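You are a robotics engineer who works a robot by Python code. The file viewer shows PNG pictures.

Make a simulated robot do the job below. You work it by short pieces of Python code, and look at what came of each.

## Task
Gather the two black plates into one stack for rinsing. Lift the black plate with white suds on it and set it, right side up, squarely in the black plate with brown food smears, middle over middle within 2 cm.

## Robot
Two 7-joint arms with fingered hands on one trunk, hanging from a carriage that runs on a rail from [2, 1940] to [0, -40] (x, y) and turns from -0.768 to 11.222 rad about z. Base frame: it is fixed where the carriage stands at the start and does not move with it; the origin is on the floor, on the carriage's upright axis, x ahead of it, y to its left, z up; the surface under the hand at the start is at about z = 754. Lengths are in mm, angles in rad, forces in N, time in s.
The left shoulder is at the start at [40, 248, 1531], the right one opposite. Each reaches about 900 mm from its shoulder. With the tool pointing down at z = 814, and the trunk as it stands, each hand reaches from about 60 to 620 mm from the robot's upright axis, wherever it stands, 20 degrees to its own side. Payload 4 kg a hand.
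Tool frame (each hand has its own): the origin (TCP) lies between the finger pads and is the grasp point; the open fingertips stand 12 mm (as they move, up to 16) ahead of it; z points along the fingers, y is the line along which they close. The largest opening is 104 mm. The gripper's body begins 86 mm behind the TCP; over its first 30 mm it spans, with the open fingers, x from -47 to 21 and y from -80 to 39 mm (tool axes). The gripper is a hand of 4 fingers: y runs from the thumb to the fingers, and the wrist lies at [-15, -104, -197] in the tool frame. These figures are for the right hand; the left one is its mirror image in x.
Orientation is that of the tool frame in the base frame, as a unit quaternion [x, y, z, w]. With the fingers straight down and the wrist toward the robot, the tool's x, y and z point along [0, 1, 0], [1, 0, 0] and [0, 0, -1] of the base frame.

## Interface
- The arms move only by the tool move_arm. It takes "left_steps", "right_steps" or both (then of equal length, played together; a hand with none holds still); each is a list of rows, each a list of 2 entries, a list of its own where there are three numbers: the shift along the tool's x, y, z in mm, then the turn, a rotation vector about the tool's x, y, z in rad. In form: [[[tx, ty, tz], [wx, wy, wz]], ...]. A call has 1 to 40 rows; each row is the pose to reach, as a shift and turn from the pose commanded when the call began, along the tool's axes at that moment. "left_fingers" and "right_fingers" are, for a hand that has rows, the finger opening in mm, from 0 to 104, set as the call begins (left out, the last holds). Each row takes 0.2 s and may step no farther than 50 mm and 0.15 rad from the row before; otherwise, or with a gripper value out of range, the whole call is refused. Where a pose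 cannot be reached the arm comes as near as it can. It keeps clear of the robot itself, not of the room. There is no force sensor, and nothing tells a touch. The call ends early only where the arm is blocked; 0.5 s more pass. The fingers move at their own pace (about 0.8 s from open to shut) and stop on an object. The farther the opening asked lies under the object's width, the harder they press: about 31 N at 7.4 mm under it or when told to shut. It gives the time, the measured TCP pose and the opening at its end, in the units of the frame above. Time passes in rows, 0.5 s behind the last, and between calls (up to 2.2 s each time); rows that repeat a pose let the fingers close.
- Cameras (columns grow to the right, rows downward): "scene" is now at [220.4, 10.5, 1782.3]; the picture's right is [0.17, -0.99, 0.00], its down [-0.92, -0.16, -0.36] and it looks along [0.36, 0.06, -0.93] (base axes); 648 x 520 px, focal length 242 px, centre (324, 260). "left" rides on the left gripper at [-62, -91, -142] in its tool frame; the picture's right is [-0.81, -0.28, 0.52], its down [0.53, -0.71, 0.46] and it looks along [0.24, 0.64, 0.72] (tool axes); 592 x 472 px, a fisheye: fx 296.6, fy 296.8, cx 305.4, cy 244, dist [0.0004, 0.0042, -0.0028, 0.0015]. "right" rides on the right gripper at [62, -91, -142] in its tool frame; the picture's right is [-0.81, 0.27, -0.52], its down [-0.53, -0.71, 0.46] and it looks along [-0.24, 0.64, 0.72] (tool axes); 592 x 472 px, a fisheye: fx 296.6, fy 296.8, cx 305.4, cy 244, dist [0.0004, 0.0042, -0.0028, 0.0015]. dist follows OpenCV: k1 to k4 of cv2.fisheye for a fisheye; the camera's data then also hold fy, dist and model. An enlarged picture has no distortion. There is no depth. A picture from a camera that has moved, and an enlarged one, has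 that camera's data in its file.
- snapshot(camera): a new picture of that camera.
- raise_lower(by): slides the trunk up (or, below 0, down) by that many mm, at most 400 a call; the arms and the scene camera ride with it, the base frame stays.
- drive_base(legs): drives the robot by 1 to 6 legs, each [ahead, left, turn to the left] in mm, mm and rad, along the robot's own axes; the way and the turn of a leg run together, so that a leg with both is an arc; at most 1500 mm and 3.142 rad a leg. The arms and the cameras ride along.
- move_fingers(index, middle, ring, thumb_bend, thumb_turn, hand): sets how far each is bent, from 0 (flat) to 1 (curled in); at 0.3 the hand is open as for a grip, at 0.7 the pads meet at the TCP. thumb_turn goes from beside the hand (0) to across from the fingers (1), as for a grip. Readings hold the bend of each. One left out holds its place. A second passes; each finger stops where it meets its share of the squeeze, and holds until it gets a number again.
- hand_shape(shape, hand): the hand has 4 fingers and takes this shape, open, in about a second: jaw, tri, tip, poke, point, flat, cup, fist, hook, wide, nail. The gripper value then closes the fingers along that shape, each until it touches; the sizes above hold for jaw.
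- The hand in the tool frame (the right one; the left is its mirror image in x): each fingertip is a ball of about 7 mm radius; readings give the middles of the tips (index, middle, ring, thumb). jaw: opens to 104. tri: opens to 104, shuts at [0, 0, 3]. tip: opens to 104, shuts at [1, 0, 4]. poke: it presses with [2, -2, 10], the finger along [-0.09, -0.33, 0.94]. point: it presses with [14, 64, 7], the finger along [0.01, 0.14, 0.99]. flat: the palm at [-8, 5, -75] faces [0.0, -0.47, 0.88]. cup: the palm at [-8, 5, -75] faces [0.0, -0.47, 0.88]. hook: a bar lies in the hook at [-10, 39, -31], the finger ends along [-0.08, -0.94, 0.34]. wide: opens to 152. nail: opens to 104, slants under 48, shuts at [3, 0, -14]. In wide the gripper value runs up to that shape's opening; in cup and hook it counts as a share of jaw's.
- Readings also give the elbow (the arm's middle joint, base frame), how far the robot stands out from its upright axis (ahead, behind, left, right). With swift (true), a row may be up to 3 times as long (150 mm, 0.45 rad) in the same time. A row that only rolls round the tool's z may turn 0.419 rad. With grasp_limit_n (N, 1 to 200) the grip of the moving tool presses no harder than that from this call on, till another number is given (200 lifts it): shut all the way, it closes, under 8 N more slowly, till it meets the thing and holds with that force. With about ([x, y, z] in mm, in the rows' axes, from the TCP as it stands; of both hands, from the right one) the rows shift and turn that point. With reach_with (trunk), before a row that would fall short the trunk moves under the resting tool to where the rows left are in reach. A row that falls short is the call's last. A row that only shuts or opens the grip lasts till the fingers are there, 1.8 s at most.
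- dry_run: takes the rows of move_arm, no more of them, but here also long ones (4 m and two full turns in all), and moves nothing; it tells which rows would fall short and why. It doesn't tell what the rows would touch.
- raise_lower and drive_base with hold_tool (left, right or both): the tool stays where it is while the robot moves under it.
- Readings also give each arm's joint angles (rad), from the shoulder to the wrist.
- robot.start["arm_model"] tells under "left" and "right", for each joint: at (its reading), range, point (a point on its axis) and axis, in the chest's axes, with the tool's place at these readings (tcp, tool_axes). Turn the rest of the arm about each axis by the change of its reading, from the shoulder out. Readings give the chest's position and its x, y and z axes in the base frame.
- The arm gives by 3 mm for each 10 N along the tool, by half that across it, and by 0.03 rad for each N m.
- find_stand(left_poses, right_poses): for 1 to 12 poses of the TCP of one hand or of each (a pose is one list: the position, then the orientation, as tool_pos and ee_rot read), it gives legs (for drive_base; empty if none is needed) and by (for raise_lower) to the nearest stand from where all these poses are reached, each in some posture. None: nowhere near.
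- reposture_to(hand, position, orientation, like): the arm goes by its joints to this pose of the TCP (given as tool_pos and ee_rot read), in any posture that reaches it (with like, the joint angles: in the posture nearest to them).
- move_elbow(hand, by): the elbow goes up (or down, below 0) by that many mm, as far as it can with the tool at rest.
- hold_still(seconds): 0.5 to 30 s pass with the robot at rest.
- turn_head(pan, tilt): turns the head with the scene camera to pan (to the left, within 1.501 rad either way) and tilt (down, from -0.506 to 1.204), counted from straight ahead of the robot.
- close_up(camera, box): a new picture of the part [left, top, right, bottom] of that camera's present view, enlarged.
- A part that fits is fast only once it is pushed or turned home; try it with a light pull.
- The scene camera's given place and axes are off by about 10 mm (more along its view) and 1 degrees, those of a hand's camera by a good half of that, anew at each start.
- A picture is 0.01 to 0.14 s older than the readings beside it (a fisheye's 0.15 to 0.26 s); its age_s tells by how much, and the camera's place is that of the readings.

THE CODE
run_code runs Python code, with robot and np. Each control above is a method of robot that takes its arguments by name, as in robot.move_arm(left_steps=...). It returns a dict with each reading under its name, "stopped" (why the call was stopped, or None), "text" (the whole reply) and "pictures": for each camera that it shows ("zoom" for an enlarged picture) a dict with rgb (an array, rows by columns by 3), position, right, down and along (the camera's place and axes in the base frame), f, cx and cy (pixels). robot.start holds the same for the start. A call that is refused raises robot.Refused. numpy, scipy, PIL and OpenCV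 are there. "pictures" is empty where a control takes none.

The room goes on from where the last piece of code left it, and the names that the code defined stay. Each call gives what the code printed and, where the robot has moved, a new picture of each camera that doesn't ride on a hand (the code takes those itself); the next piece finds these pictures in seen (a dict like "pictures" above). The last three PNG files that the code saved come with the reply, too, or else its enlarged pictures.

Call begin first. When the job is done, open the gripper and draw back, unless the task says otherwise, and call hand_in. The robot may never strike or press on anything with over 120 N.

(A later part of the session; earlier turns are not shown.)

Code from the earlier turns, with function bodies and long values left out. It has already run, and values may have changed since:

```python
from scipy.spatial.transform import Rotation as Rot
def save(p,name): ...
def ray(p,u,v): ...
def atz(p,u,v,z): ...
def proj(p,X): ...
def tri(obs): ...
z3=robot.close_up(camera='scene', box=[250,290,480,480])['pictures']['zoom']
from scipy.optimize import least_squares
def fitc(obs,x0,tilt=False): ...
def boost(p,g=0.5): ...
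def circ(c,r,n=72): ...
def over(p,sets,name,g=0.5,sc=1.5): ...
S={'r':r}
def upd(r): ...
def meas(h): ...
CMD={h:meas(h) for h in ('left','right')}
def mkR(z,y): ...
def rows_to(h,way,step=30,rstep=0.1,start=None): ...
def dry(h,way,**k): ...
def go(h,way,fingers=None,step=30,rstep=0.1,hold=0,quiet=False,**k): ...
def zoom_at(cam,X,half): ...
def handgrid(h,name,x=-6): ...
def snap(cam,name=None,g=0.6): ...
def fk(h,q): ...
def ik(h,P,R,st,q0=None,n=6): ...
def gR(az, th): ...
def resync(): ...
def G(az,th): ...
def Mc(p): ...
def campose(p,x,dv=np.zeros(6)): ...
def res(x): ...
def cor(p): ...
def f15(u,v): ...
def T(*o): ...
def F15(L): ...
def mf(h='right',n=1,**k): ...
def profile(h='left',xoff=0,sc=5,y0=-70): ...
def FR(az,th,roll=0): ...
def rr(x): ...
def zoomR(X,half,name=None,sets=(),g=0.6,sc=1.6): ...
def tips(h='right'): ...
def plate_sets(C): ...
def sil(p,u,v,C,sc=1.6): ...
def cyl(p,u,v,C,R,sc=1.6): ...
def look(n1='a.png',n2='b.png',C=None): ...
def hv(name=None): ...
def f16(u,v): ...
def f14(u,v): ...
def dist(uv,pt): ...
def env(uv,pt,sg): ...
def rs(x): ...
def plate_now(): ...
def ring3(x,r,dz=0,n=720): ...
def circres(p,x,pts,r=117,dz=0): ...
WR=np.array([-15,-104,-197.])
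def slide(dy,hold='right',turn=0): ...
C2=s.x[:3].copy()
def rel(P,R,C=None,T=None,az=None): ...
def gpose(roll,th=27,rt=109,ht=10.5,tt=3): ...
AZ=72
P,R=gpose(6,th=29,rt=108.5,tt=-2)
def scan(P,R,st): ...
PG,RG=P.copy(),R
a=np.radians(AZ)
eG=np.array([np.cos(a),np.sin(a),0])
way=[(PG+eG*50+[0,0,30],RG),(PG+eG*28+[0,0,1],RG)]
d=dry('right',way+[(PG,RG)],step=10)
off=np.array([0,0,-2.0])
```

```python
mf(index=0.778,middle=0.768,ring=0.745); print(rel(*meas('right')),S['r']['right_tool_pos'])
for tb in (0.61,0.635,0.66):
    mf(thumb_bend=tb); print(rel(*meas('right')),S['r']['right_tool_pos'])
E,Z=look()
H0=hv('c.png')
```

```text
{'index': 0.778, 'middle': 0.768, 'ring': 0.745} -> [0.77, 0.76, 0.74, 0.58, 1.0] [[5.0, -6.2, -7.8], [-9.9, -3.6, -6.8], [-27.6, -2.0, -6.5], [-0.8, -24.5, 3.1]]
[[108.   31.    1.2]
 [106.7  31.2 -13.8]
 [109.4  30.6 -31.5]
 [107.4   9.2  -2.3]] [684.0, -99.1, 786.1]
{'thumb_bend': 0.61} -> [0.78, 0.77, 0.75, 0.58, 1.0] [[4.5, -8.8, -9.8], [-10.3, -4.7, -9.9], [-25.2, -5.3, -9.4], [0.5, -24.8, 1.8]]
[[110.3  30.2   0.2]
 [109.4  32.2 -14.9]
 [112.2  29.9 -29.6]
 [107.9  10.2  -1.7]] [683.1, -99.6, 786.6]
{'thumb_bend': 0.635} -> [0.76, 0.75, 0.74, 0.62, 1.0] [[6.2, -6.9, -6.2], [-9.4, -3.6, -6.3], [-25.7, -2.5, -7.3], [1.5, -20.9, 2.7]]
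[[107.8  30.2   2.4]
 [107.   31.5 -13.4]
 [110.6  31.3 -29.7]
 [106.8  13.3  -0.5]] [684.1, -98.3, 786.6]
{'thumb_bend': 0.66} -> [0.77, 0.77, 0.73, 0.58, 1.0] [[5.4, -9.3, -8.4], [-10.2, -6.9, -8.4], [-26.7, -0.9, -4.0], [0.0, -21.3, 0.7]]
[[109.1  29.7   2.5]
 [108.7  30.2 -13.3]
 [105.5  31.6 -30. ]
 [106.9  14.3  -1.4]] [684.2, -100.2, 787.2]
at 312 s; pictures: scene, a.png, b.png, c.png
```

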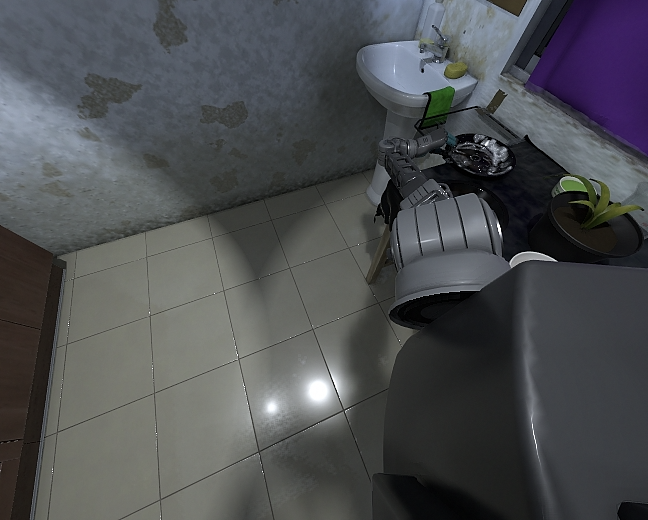

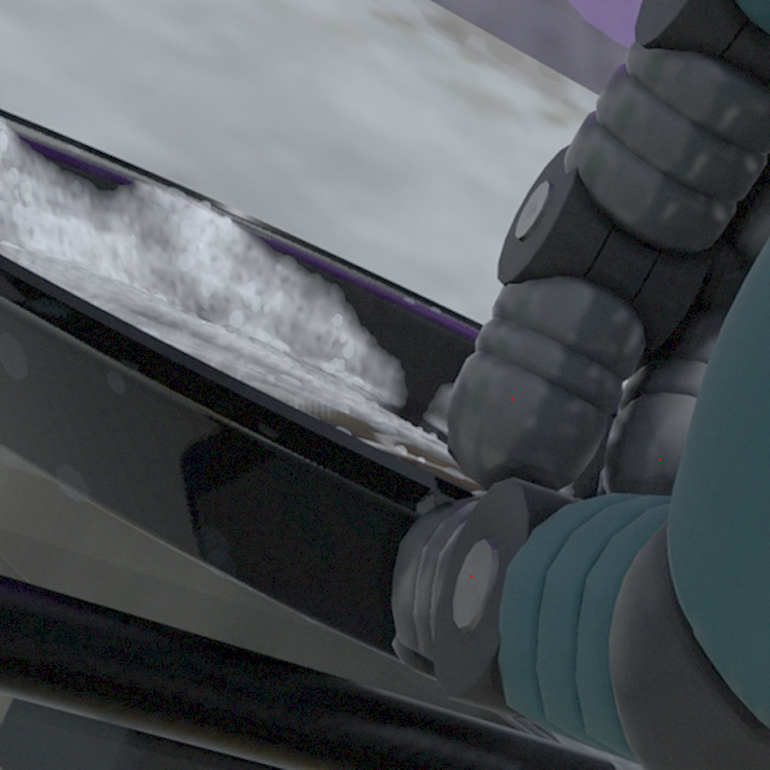

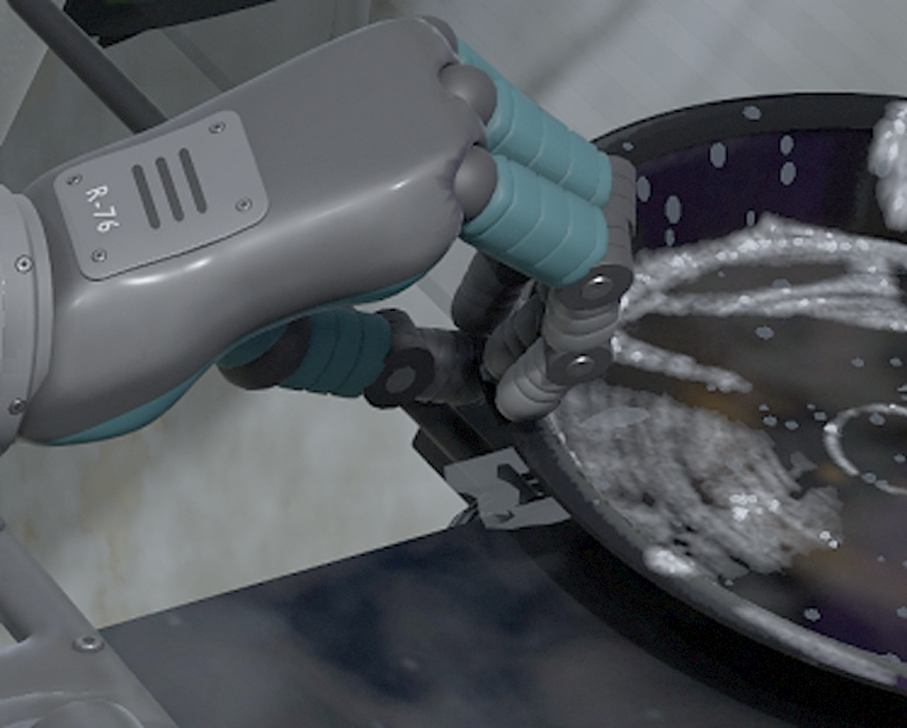

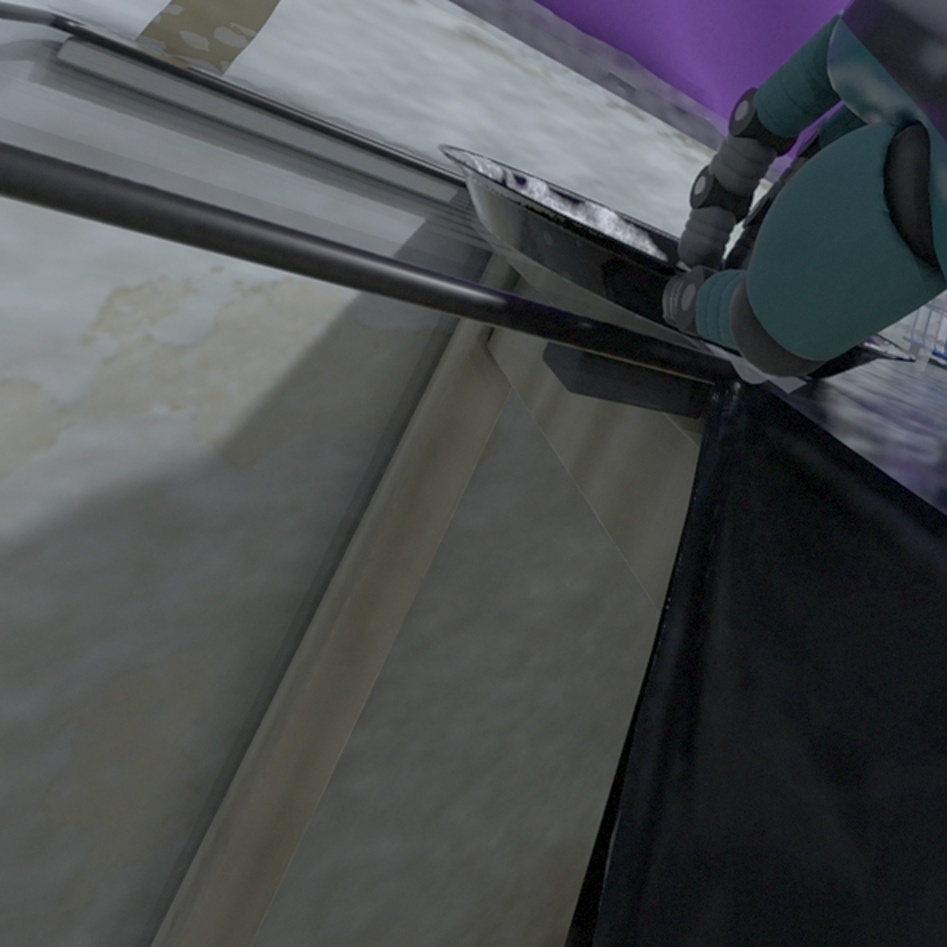

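```python
def fitplate(Hh,pts,x0,sc=1.6,ret=False):
    P_=[((u+.5)/sc-.5,(v+.5)/sc-.5) for u,v in pts]
    s=least_squares(lambda x:circres(Hh,x,P_),x0,x_scale=[1,1,1,.01,.01]); print('plate',s.x[:3],np.degrees(s.x[3:]),np.round(s.fun,1)); return s.x
def inplate(x,W):
    R=Rot.from_rotvec([x[3],x[4],0]); d=R.inv().apply(W-x[:3]); return np.c_[np.hypot(d[:,0],d[:,1]),d[:,2]+24,np.degrees(np.arctan2(d[:,1],d[:,0]))].round(1)
q=dict(robot.close_up(camera='right',box=[200,260,400,440])['pictures']['zoom']); q['pose']=meas('right'); H8=cor(q); over(H8,[],'a.png',g=0.5,sc=2)
Z=zoom_at('scene',[650,-170,780],45); over(Z,[],'b.png',g=0.6,sc=1.6)
```

```text
at 316 s; pictures: a.png, b.png
```

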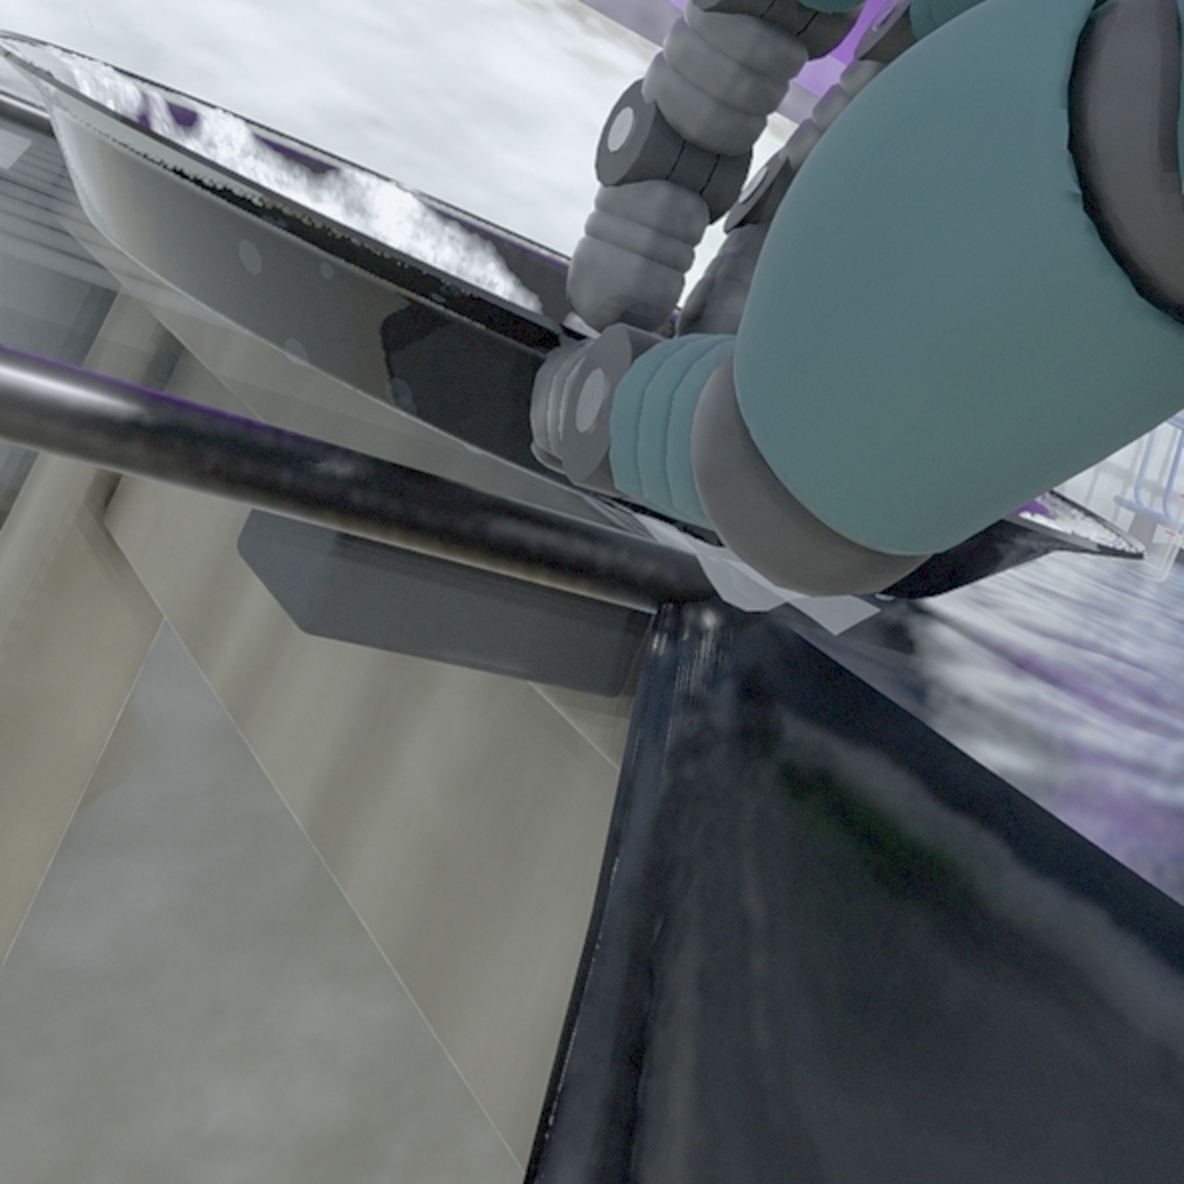

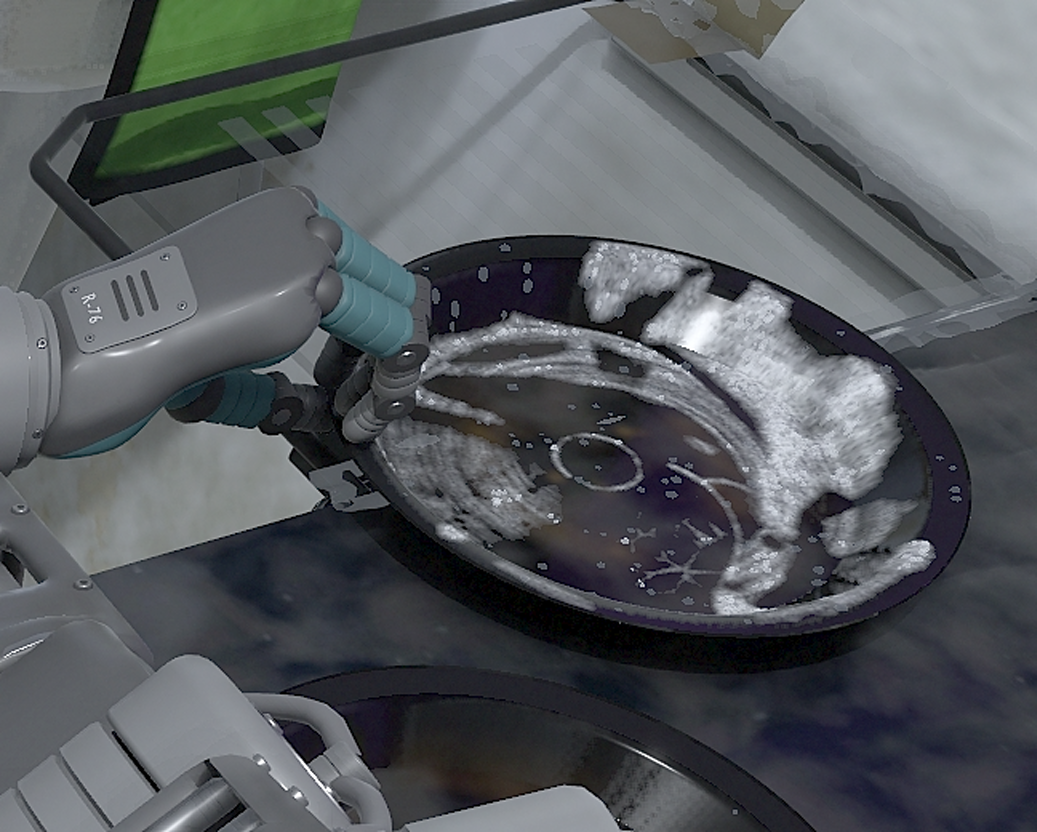

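```python
X8=fitplate(H8,[(0,33),(40,40),(130,69),(250,121),(400,185),(540,247),(1060,495),(1110,524),(1142,555),(1090,546),(40,74),(130,122),(250,179),(400,247),(530,311)],[635,-190,781,0,0],sc=2)
print(inplate(X8,tips())); c=ring3(X8,86,-24); print(c[:,2].min(),c[:,2].max())
over(H8,[ring3(X8,117,0,200),ring3(X8,87,-23.5,200),tips()],'a.png',g=0.5,sc=2)
```

```text
plate [ 628.57 -191.58  779.32] [-0.87  0.36] [-1.3  0.6  2.   0.  -0.4 -0.6  0.3  0.1 -0.5  1.4  1.3  1.  -0.4 -2.
 -0.1]
[[119.8  30.4  57.3]
 [115.6  30.8  64.7]
 [108.   32.   73.1]
 [117.1  14.9  58.8]]
753.915955143085 756.7355072075896
at 316 s; pictures: a.png
```

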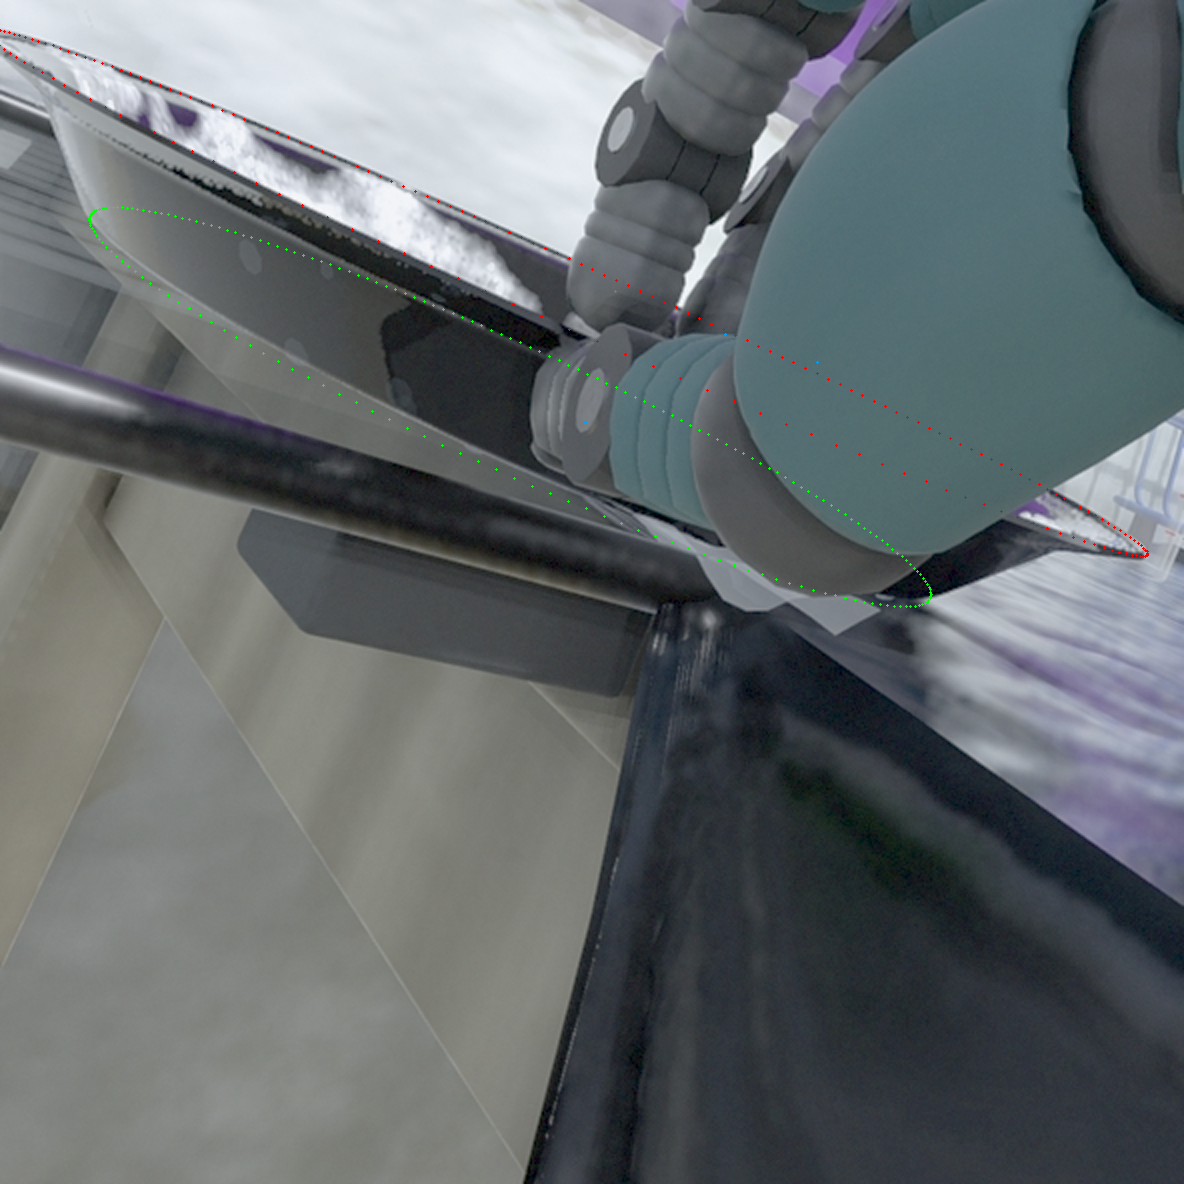

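```python
mf(thumb_bend=0.58); mf(index=0.6,middle=0.6,ring=0.6)
p0,R0=CMD['right']
go('right',[(p0+eG*25,None),(p0+eG*50+[0,0,40],None),(p0+eG*70+[0,0,110],None)],step=10)
H9=hv('a.png')
def NP(C,az,th=52,rr=101.7,h=26):
    a=np.radians(az); return np.array([C[0]+rr*np.cos(a),C[1]+rr*np.sin(a),754+h]),G(az,th)
for st in [(30,-0.15,1230),(30,-0.15,1180),(-30,0,1230),(60,-0.1,1200),(100,-0.3,1200),(60,0.1,1200)]:
    print(st)
    for nm,C,al,h in (('src',(628,-191),95,26),('dst',(444,10),110,60)):
        for hnd,az,q0 in (('left',al,[0.6,0.3,-0.3,1.0,-0.1,-1.3,1.7]),('right',al-180,[0.6,0.4,-0.2,1.0,0.2,-1.3,1.5])):
            P,R=NP(C,az,h=h); e,q,pts=ik(hnd,P,R,st,q0=q0,n=1); print('  ',nm,hnd,round(e),q,pts[3].round(),pts[5].round())
```

```text
{'thumb_bend': 0.58} -> [0.76, 0.76, 0.74, 0.69, 1.0] [[6.3, -3.9, -7.1], [-10.4, -4.1, -7.7], [-25.8, -1.1, -6.8], [0.6, -22.8, 5.2]]
{'index': 0.6, 'middle': 0.6, 'ring': 0.6} -> [0.6, 0.61, 0.6, 0.57, 1.0] [[6.1, 21.3, 4.2], [-12.9, 19.7, 3.1], [-28.0, 20.9, 0.9], [-1.3, -25.4, 2.5]]
right at [705.9 -32.7 895.6] err [-0.61 -1.36  0.11] rot err 0.004 w 24.4 elbow [411.0, 218.8, 886.2] q [-0.496, 0.733, 1.23, 1.162, -1.035, -1.831, 1.529] chest [2.0, 491.7, 1085.5]
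(30, -0.15, 1230)
   src left 0 [ 0.91 -0.13 -0.78  0.69  0.54 -1.49  2.38] [ 330.  168. 1052.] [ 601.  -52. 1000.]
   src right 0 [ 1.02  0.13 -0.46  0.44  0.47 -1.41  1.4 ] [ 285. -292. 1084.] [ 625. -332. 1000.]
   dst left 0 [ 0.11  0.47 -0.55  2.12  0.49 -1.91  2.81] [156. 390. 938.] [ 382.  137. 1034.]
   dst right 0 [ 0.45  0.09 -0.55  1.57  0.34 -1.9   1.66] [ 163. -261.  949.] [ 478. -127. 1034.]
(30, -0.15, 1180)
   src left 0 [ 0.88 -0.14 -0.63  0.85  0.4  -1.65  2.37] [326. 169. 995.] [ 601.  -52. 1000.]
   src right 0 [ 0.96  0.15 -0.33  0.68  0.37 -1.6   1.42] [ 274. -300. 1019.] [ 625. -332. 1000.]
   dst left 16 [ 0.22  0.59 -0.58  2.2   0.68 -1.91  2.9 ] [186. 421. 913.] [ 382.  150. 1024.]
   dst right 0 [ 0.64  0.28 -0.76  1.64  0.67 -1.91  1.89] [ 198. -320.  939.] [ 478. -127. 1034.]
(-30, 0, 1230)
   src left 0 [ 0.9  -0.25 -0.62  0.6   0.36 -1.48  2.21] [ 299.  121. 1058.] [ 601.  -52. 1000.]
   src right 0 [ 0.73  0.24 -0.27  0.93  0.37 -1.62  1.55] [ 273. -346. 1013.] [ 625. -332. 1000.]
   dst left 0 [ 0.15  0.45 -0.53  2.06  0.5  -1.91  2.62] [112. 344. 938.] [ 382.  137. 1034.]
   dst right 0 [ 0.41  0.16 -0.56  1.65  0.38 -1.91  1.83] [ 191. -312.  943.] [ 478. -127. 1034.]
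(60, -0.1, 1200)
   src left 0 [ 1.09 -0.28 -0.97  0.43  0.74 -1.41  2.38] [ 330.  162. 1075.] [ 601.  -52. 1000.]
   src right 0 [ 0.91  0.22 -0.24  0.68  0.34 -1.57  1.36] [ 278. -280. 1029.] [ 625. -332. 1000.]
   dst left 12 [ 0.29  0.46 -0.71  2.08  0.59 -1.91  2.9 ] [185. 418. 920.] [ 382.  145. 1026.]
   dst right 0 [ 0.52  0.33 -0.62  1.69  0.6  -1.91  1.8 ] [ 182. -296.  941.] [ 478. -127. 1034.]
(100, -0.3, 1200)
   src left 0 [ 0.87 -0.15 -0.52  0.77  0.31 -1.6   2.43] [ 341.  187. 1015.] [ 601.  -52. 1000.]
   src right 29 [ 1.22  0.04 -0.87  0.18  0.85 -1.29  1.29] [ 266. -232. 1107.] [ 592. -322. 1006.]
   dst left 25 [ 0.06  0.43 -0.49  2.18  0.45 -1.91  2.9 ] [190. 428. 901.] [ 380.  154. 1017.]
   dst right 0 [ 0.61  0.14 -0.65  1.49  0.5  -1.89  1.59] [ 153. -236.  949.] [ 478. -127. 1034.]
(60, 0.1, 1200)
   src left 45 [ 1.21 -0.3  -1.57  0.59  1.28 -1.25  2.49] [ 307.  214. 1093.] [ 560.  -16. 1005.]
   src right 0 [ 0.63  0.44 -0.07  1.06  0.42 -1.71  1.43] [ 275. -300.  980.] [ 625. -332. 1000.]
   dst left 0 [ 0.52  0.33 -0.94  1.92  0.65 -1.91  2.9 ] [178. 408. 935.] [ 382.  137. 1034.]
   dst right 0 [ 0.34  0.53 -0.45  1.88  0.67 -1.91  1.9 ] [ 200. -323.  939.] [ 478. -127. 1034.]
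at 325 s; pictures: scene, a.png
```

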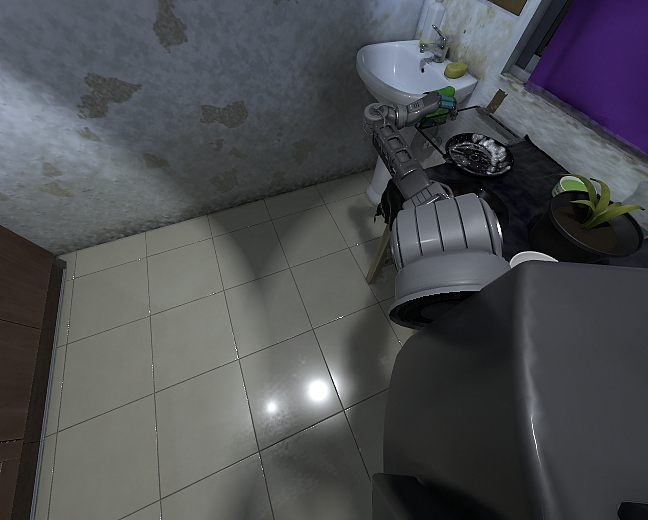

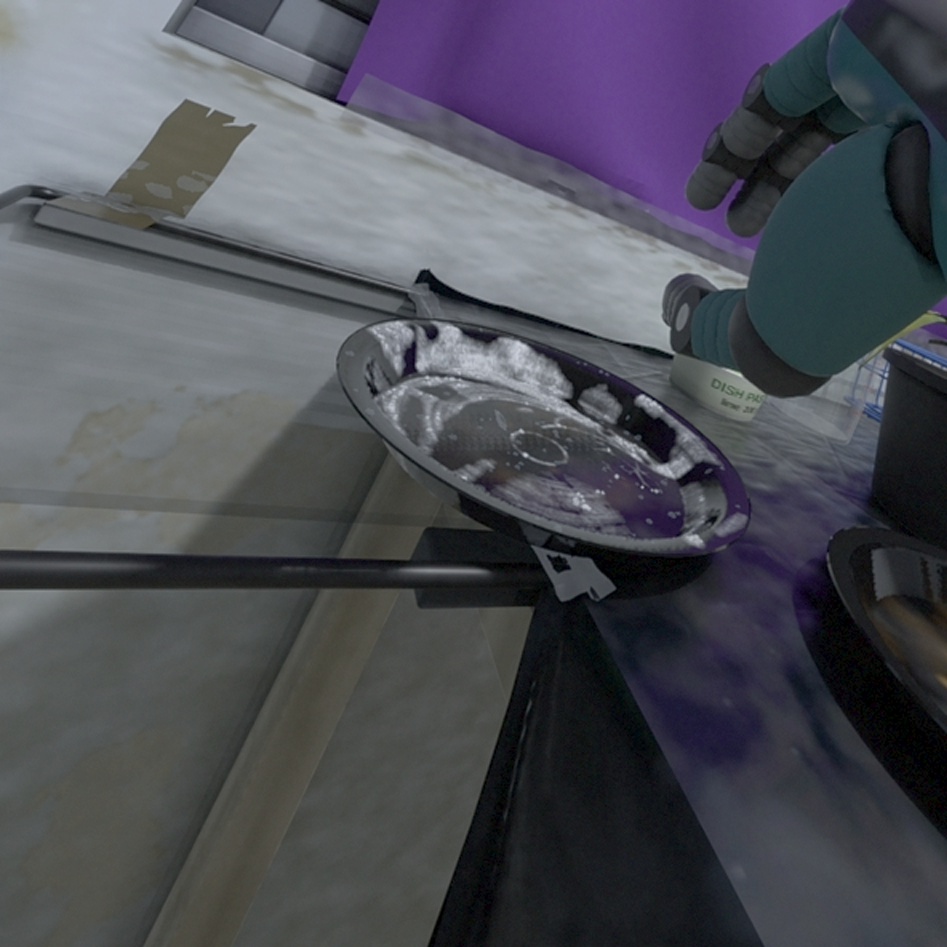

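```python
X9=fitplate(H9,[(336,362),(352,333),(400,319),(480,327),(560,352),(640,391),(710,443),(750,505),(738,541),(690,556),(620,552),(540,530),(460,491),(390,440),(350,398)],[628,-191,778,0,0])
r=upd(robot.raise_lower(by=330)); resync()
y0,hd=r['robot x, y, heading'][1:]; cz=r['chest position'][2]; print(y0,hd,cz)
HF=-0.1
def tonow(P,R):
    Rz=Rot.from_rotvec([0,0,hd-HF]); return Rz.apply(np.array(P)-[0,0,0])+[0,y0,0],Rz*R
TG={'right':([520,-290,cz-440],G(-85,52),[0.5,0.3,-0.3,1.3,0.3,-1.6,1.5]),'left':([520,0,cz-440],G(95,52),[0.4,0.1,-0.5,1.4,0.3,-1.6,2.3])}
QS={}
for h,(P,R,q0) in TG.items():
    Pn,Rn=tonow(P,R); e,q,pts=ik(h,Pn,Rn,(y0,hd,cz),q0=q0,n=1); QS[h]=(Pn,Rn,q); print(h,Pn,e,q,pts[3])
    qa=np.array(r[h+'_joint angles']); Rz=Rot.from_rotvec([0,0,hd]); o=np.array([0,y0,cz])
    for t in np.linspace(0,1,5):
        a_,_,pp=fk(h,qa+(q-qa)*t); print('   ',(Rz.apply(a_)+o).round(),(Rz.apply(pp[3])+o).round())
```

```text
plate [ 632.21 -189.46  777.96] [ 0.01 -0.54] [ 0.7 -0.1 -0.2 -0.2 -0.1  0.2  0.3 -0.1 -0.1 -0.4  0.4  1.  -0.  -1.2
 -0.1]
492.2 1.105 1415.0
right [456.81 874.07 975.  ] 0.0034656433146808595 [ 0.42  0.31 -0.25  1.45  0.41 -1.8   1.6 ] [ 390.43  514.41 1143.11]
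    [ 707.  -30. 1225.] [ 410.  225. 1213.]
    [ 756.  141. 1044.] [ 406.  283. 1169.]
    [741. 395. 926.] [ 403.  355. 1140.]
    [638. 669. 907.] [ 398.  435. 1131.]
    [457. 874. 975.] [ 390.  514. 1143.]
left [186.  977.8 975. ] 0.00045735577504744094 [ 0.43  0.11 -0.56  1.53  0.33 -1.82  2.33] [-149.18  789.02 1130.63]
    [ -21. 1007. 1174.] [-390.  590. 1152.]
    [  60. 1048. 1075.] [-334.  633. 1116.]
    [ 138. 1043. 1000.] [-274.  685. 1100.]
    [ 186. 1011.  963.] [-211.  738. 1105.]
    [186. 978. 975.] [-149.  789. 1131.]
at 331 s; pictures: scene
```

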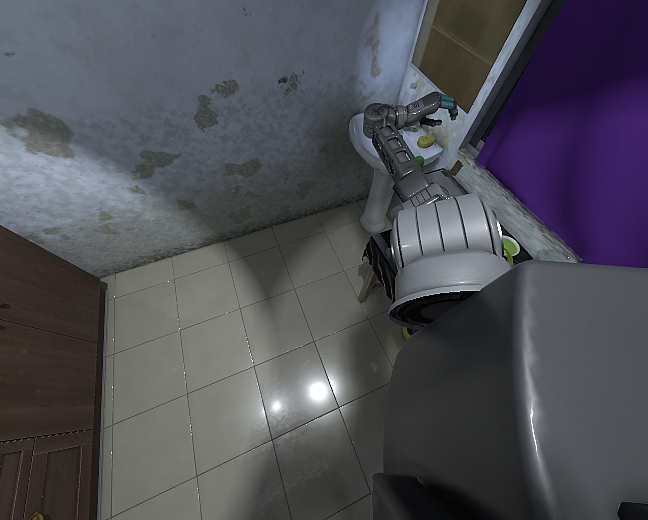

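```python
for h in ('left','right'):
    Pn,Rn,q=QS[h]
    try:
        r=upd(robot.reposture_to(hand=h,position=Pn.tolist(),orientation=Rn.as_quat().tolist(),like=q.tolist())); print(h,r[h+'_tool_pos'],r[h+'_joint angles'],r[h+'_elbow'])
    except robot.Refused as ex: print(h,ex)
resync()
ok=all(np.linalg.norm(meas(h)[0]-QS[h][0])<15 for h in QS)
if ok:
    r=upd(robot.drive_base(legs=[[0,0,HF-hd]])); print(r['robot x, y, heading'],r['stands out'])
    r=slide(10-r['robot x, y, heading'][1],hold=None); resync()
    for h in ('left','right'): upd(robot.hand_shape(shape='jaw',hand=h))
    r=upd(robot.turn_head(pan=-0.1,tilt=1.15)); print(r['text'])
```

```text
left [185.2, 977.9, 976.2] [0.407, 0.082, -0.52, 1.538, 0.286, -1.833, 2.304] [-144.8, 780.9, 1127.6]
right [456.0, 874.1, 974.5] [0.426, 0.298, -0.253, 1.452, 0.396, -1.799, 1.595] [388.4, 512.9, 1140.5]
[-1.0, 494.5, -0.098] [629.0, 94.0, 328.0, 405.0]
[2.3, 10.9, -0.103] [518.8, -281.2, 974.3] [0.945, 0.039, -0.013, -0.323] [158.8, -342.0, 1143.2] [0.426, 0.298, -0.253, 1.452, 0.396, -1.799, 1.595] [[6.8, 20.4, 4.6], [-11.8, 20.3, 3.9], [-28.0, 20.9, 0.9], [1.3, -17.0, 0.5]] [-0.1, 9.7, 1415.2]
clock: 351.4
left_tool_pos: [519.6, 10.0, 973.8]
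left_ee_rot: [-0.039, 0.945, -0.325, 0.015]
left_gripper_width: 96.9
left_shape: jaw
left_bend: [0.31, 0.3, 0.3, 0.33, 0.97]
left_fingertips: [[-5.9, 58.1, 3.1], [10.6, 58.8, 3.4], [27.4, 60.4, -0.2], [0.8, -59.5, 2.1]]
left_joint angles: [0.407, 0.082, -0.522, 1.536, 0.286, -1.833, 2.302]
left_elbow: [219.3, 248.1, 1127.6]
right_tool_pos: [518.7, -281.5, 974.3]
right_ee_rot: [0.945, 0.039, -0.013, -0.323]
right_gripper_width: 102.8
right_shape: jaw
right_bend: [0.31, 0.3, 0.3, 0.3, 0.97]
right_fingertips: [[5.8, 56.4, 3.0], [-11.3, 58.9, 4.0], [-27.7, 58.6, 0.8], [-0.3, -60.5, 2.0]]
right_joint angles: [0.426, 0.298, -0.253, 1.452, 0.396, -1.799, 1.595]
right_elbow: [162.1, -346.1, 1139.9]
trunk travel left (down, up): [-537.0, 226.0]
robot x, y, heading: [2.3, 10.6, -0.103]
stands out: [629.0, 94.0, 329.0, 405.0]
chest position: [-0.2, 9.5, 1415.2]
chest axes: [[0.9945, -0.1046, 0.0], [0.1046, 0.9945, 0.0], [0.0, 0.0, 1.0]]
head pan, tilt: [-0.098, 1.15]
at 352 s; pictures: scene
```

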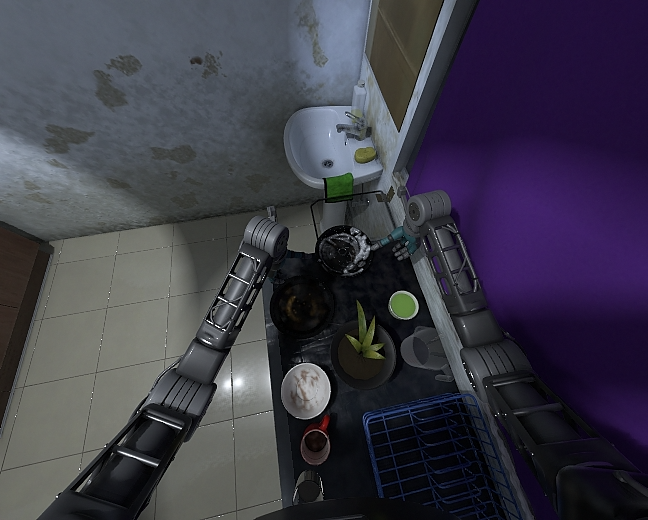

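```python
def go2(wl,wr,fl=None,fr=None,step=20,rstep=0.08,hold=1,dryrun=False,**k):
    rl=[];rr_=[]; cur={h:CMD[h] for h in CMD}
    for (pl,Rl),(pr,Rr) in zip(wl,wr):
        tg={'left':(np.array(pl,float),Rl or cur['left'][1]) if False else (np.array(pl,float),cur['left'][1] if Rl is None else Rl),'right':(np.array(pr,float),cur['right'][1] if Rr is None else Rr)}
        n=int(max([1]+[np.ceil(np.linalg.norm(tg[h][0]-cur[h][0])/step) for h in tg]+[np.ceil((cur[h][1].inv()*tg[h][1]).magnitude()/rstep) for h in tg]))
        for i in range(1,n+1):
            for h,L in (('left',rl),('right',rr_)):
                p=cur[h][0]+(tg[h][0]-cur[h][0])*i/n; R=cur[h][1]*Rot.from_rotvec((cur[h][1].inv()*tg[h][1]).as_rotvec()*i/n)
                p0,R0=CMD[h]; L.append([R0.inv().apply(p-p0).tolist(),(R0.inv()*R).as_rotvec().tolist()])
        cur=tg
    if dryrun:
        d=robot.dry_run(left_steps=rl,right_steps=rr_); print(d['text']); return 'every row is in reach' in d['text'] and 'short' not in d['text']
    rl+=[rl[-1]]*hold; rr_+=[rr_[-1]]*hold
    a=dict(left_steps=rl,right_steps=rr_)
    if fl is not None: a['left_fingers']=fl
    if fr is not None: a['right_fingers']=fr
    r=upd(robot.move_arm(**a,**k))
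    for h in ('left','right'):
        CMD[h]=cur[h]; p,R=meas(h)
        print(h,p,'err',p-cur[h][0],'rot %.3f'%(R.inv()*cur[h][1]).magnitude(),'w',r[h+'_gripper_width'],'elbow',r[h+'_elbow'],r[h+'_joint angles'])
    print('chest',r['chest position']); return r
resync()
zc=dict(robot.close_up(camera='scene',box=[255,215,495,500])['pictures']['zoom']); over(zc,[],'c.png',g=0.6,sc=1.5)
C3=X9[:3].copy(); AL=95
wl=[NP(C3,AL,rr=120,h=190)]; wr=[NP(C3,AL-180,rr=120,h=190)]
r=upd(robot.raise_lower(by=-60)); resync()
wl=[NP(C3,AL,rr=118,h=170)]; wr=[NP(C3,AL-180,rr=118,h=170)]
if go2(wl,wr,dryrun=True):
    go2(wl,wr,fl=24,fr=24)
    pl=snap('left','a.png'); pr=snap('right','b.png')
```

```text
every row is in reach
left fingertips at the last pose, as now bent (base frame): [[624.0, -27.0, 885.0], [607.0, -28.0, 884.0], [591.0, -26.0, 886.0], [626.0, -119.0, 958.0]]
right fingertips at the last pose, as now bent (base frame): [[652.0, -349.0, 885.0], [635.0, -351.0, 883.0], [618.0, -355.0, 886.0], [638.0, -258.0, 958.0]]
left [622.3 -70.3 923.9] err [ 0.38  1.61 -0.1 ] rot 0.004 w 23.9 elbow [322.3, 179.6, 1167.1] [0.888, -0.073, -0.775, 0.82, 0.545, -1.557, 2.356]
right [ 642.4 -305.4  922.8] err [-0.09  1.61 -1.2 ] rot 0.003 w 21.9 elbow [283.7, -312.4, 1186.5] [0.93, 0.166, -0.307, 0.628, 0.36, -1.531, 1.422]
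chest [0.1, 9.0, 1354.7]
at 358 s; pictures: scene, c.png, a.png, b.png
```

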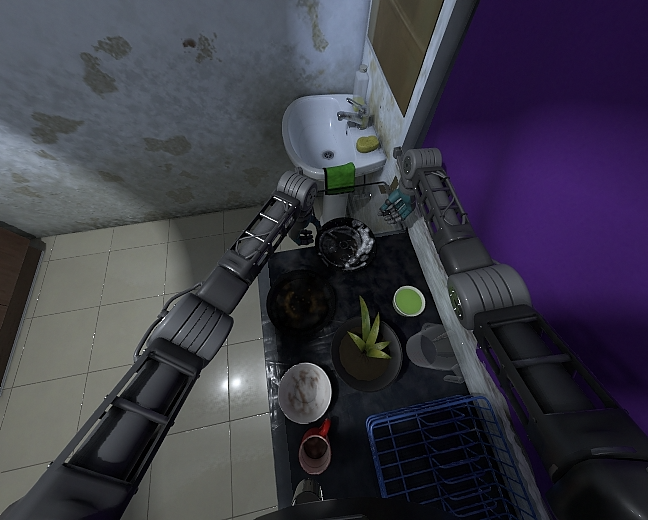

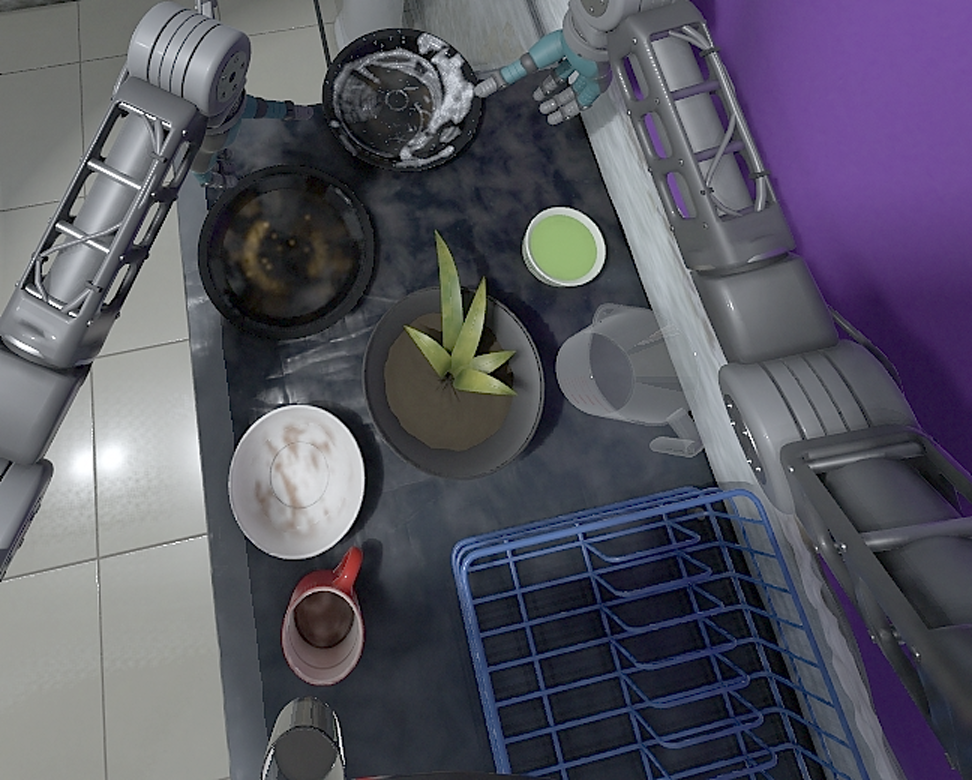

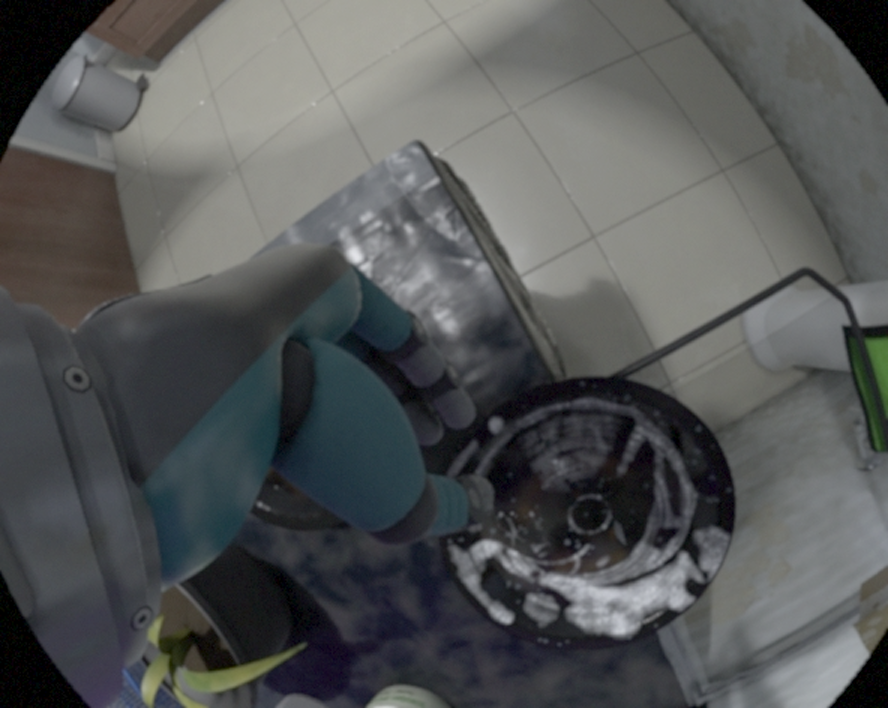

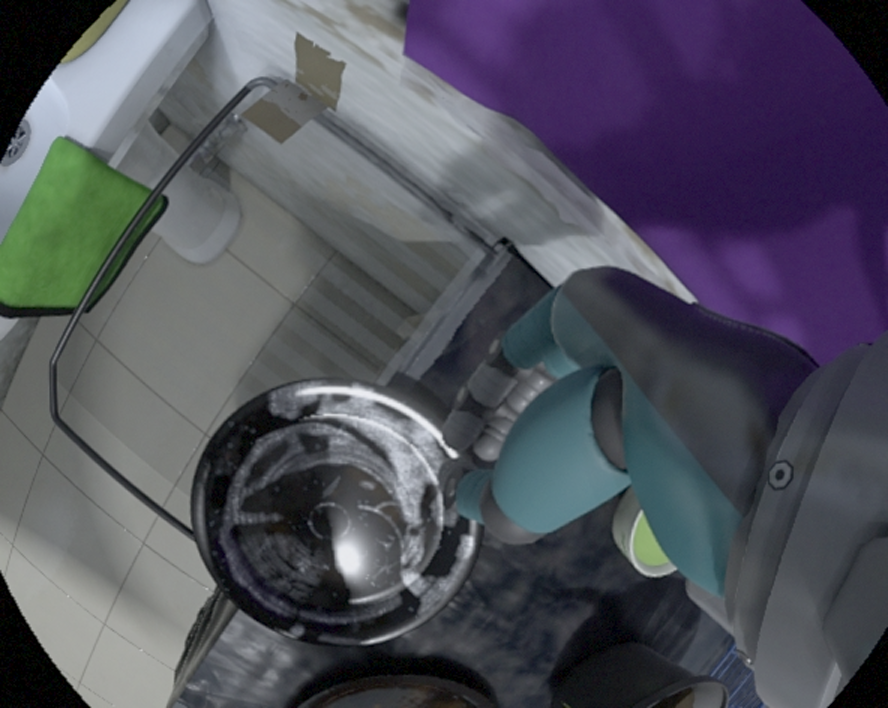

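```python
for nm,a_,b_ in (('leaf1',(365,57),(437,230)),('leaf2',(392,112),(485,277)),('leaf3',(393,183),(517,352)),('leaf4',(381,217),(516,393)),('leaf5',(310,125),(404,326))):
    print(nm,tri([(z3,*a_),(zc,*f15(*b_))]))
r=upd(robot.raise_lower(by=-100)); resync()
for h in ('left','right'): print(h,r[h+'_tool_pos'],r[h+'_elbow'],r[h+'_fingertips'])
def handzoom(h,C,name,sets=(),m=135,g=0.6):
    p=robot.snapshot(camera=h)['pictures'][h]; uv=proj(p,circ(C,m))
    b=[int(max(0,uv[:,0].min())),int(max(0,uv[:,1].min())),int(min(591,uv[:,0].max())),int(min(471,uv[:,1].max()))]
    q=dict(robot.close_up(camera=h,box=b)['pictures']['zoom']); q['pose']=meas(h)
    if h=='right': q=cor(q)
    over(q,list(sets),name,g=g,sc=1.6); return q
QL=handzoom('left',C3,'a.png',[circ(C3,117,120),tips('left')]); QR=handzoom('right',C3,'b.png',[circ(C3,117,120),tips('right')])
```

```text
leaf1 (array([ 379.84, -146.92,  994.78]), [np.float64(1.4353410623439116), np.float64(1.4353410623439018)])
leaf2 (array([ 315.59, -169.92, 1046.67]), [np.float64(0.9577068034057247), np.float64(0.9577068034056975)])
leaf3 (array([ 218.9 ,   15.48, 1804.38]), [np.float64(0.9615825146359257), np.float64(0.9615825146358483)])
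leaf4 (array([ 189.78, -543.48, -525.88]), [np.float64(1.4228203501836814), np.float64(1.4228203501839007)])
leaf5 (array([293.55, -92.36, 985.45]), [np.float64(1.0090985563502144), np.float64(1.0090985563502433)])
left [622.3, -71.9, 824.2] [323.5, 180.5, 1074.0] [[-6.7, 19.5, 3.6], [11.1, 20.2, 4.4], [27.2, 19.2, 0.1], [-0.2, -19.8, 2.6]]
right [642.7, -305.3, 822.8] [281.9, -313.0, 1087.6] [[5.3, 18.7, 3.6], [-11.0, 17.7, 3.7], [-27.9, 19.9, -0.3], [-0.2, -19.3, 3.0]]
at 360 s; pictures: scene, a.png, b.png
```

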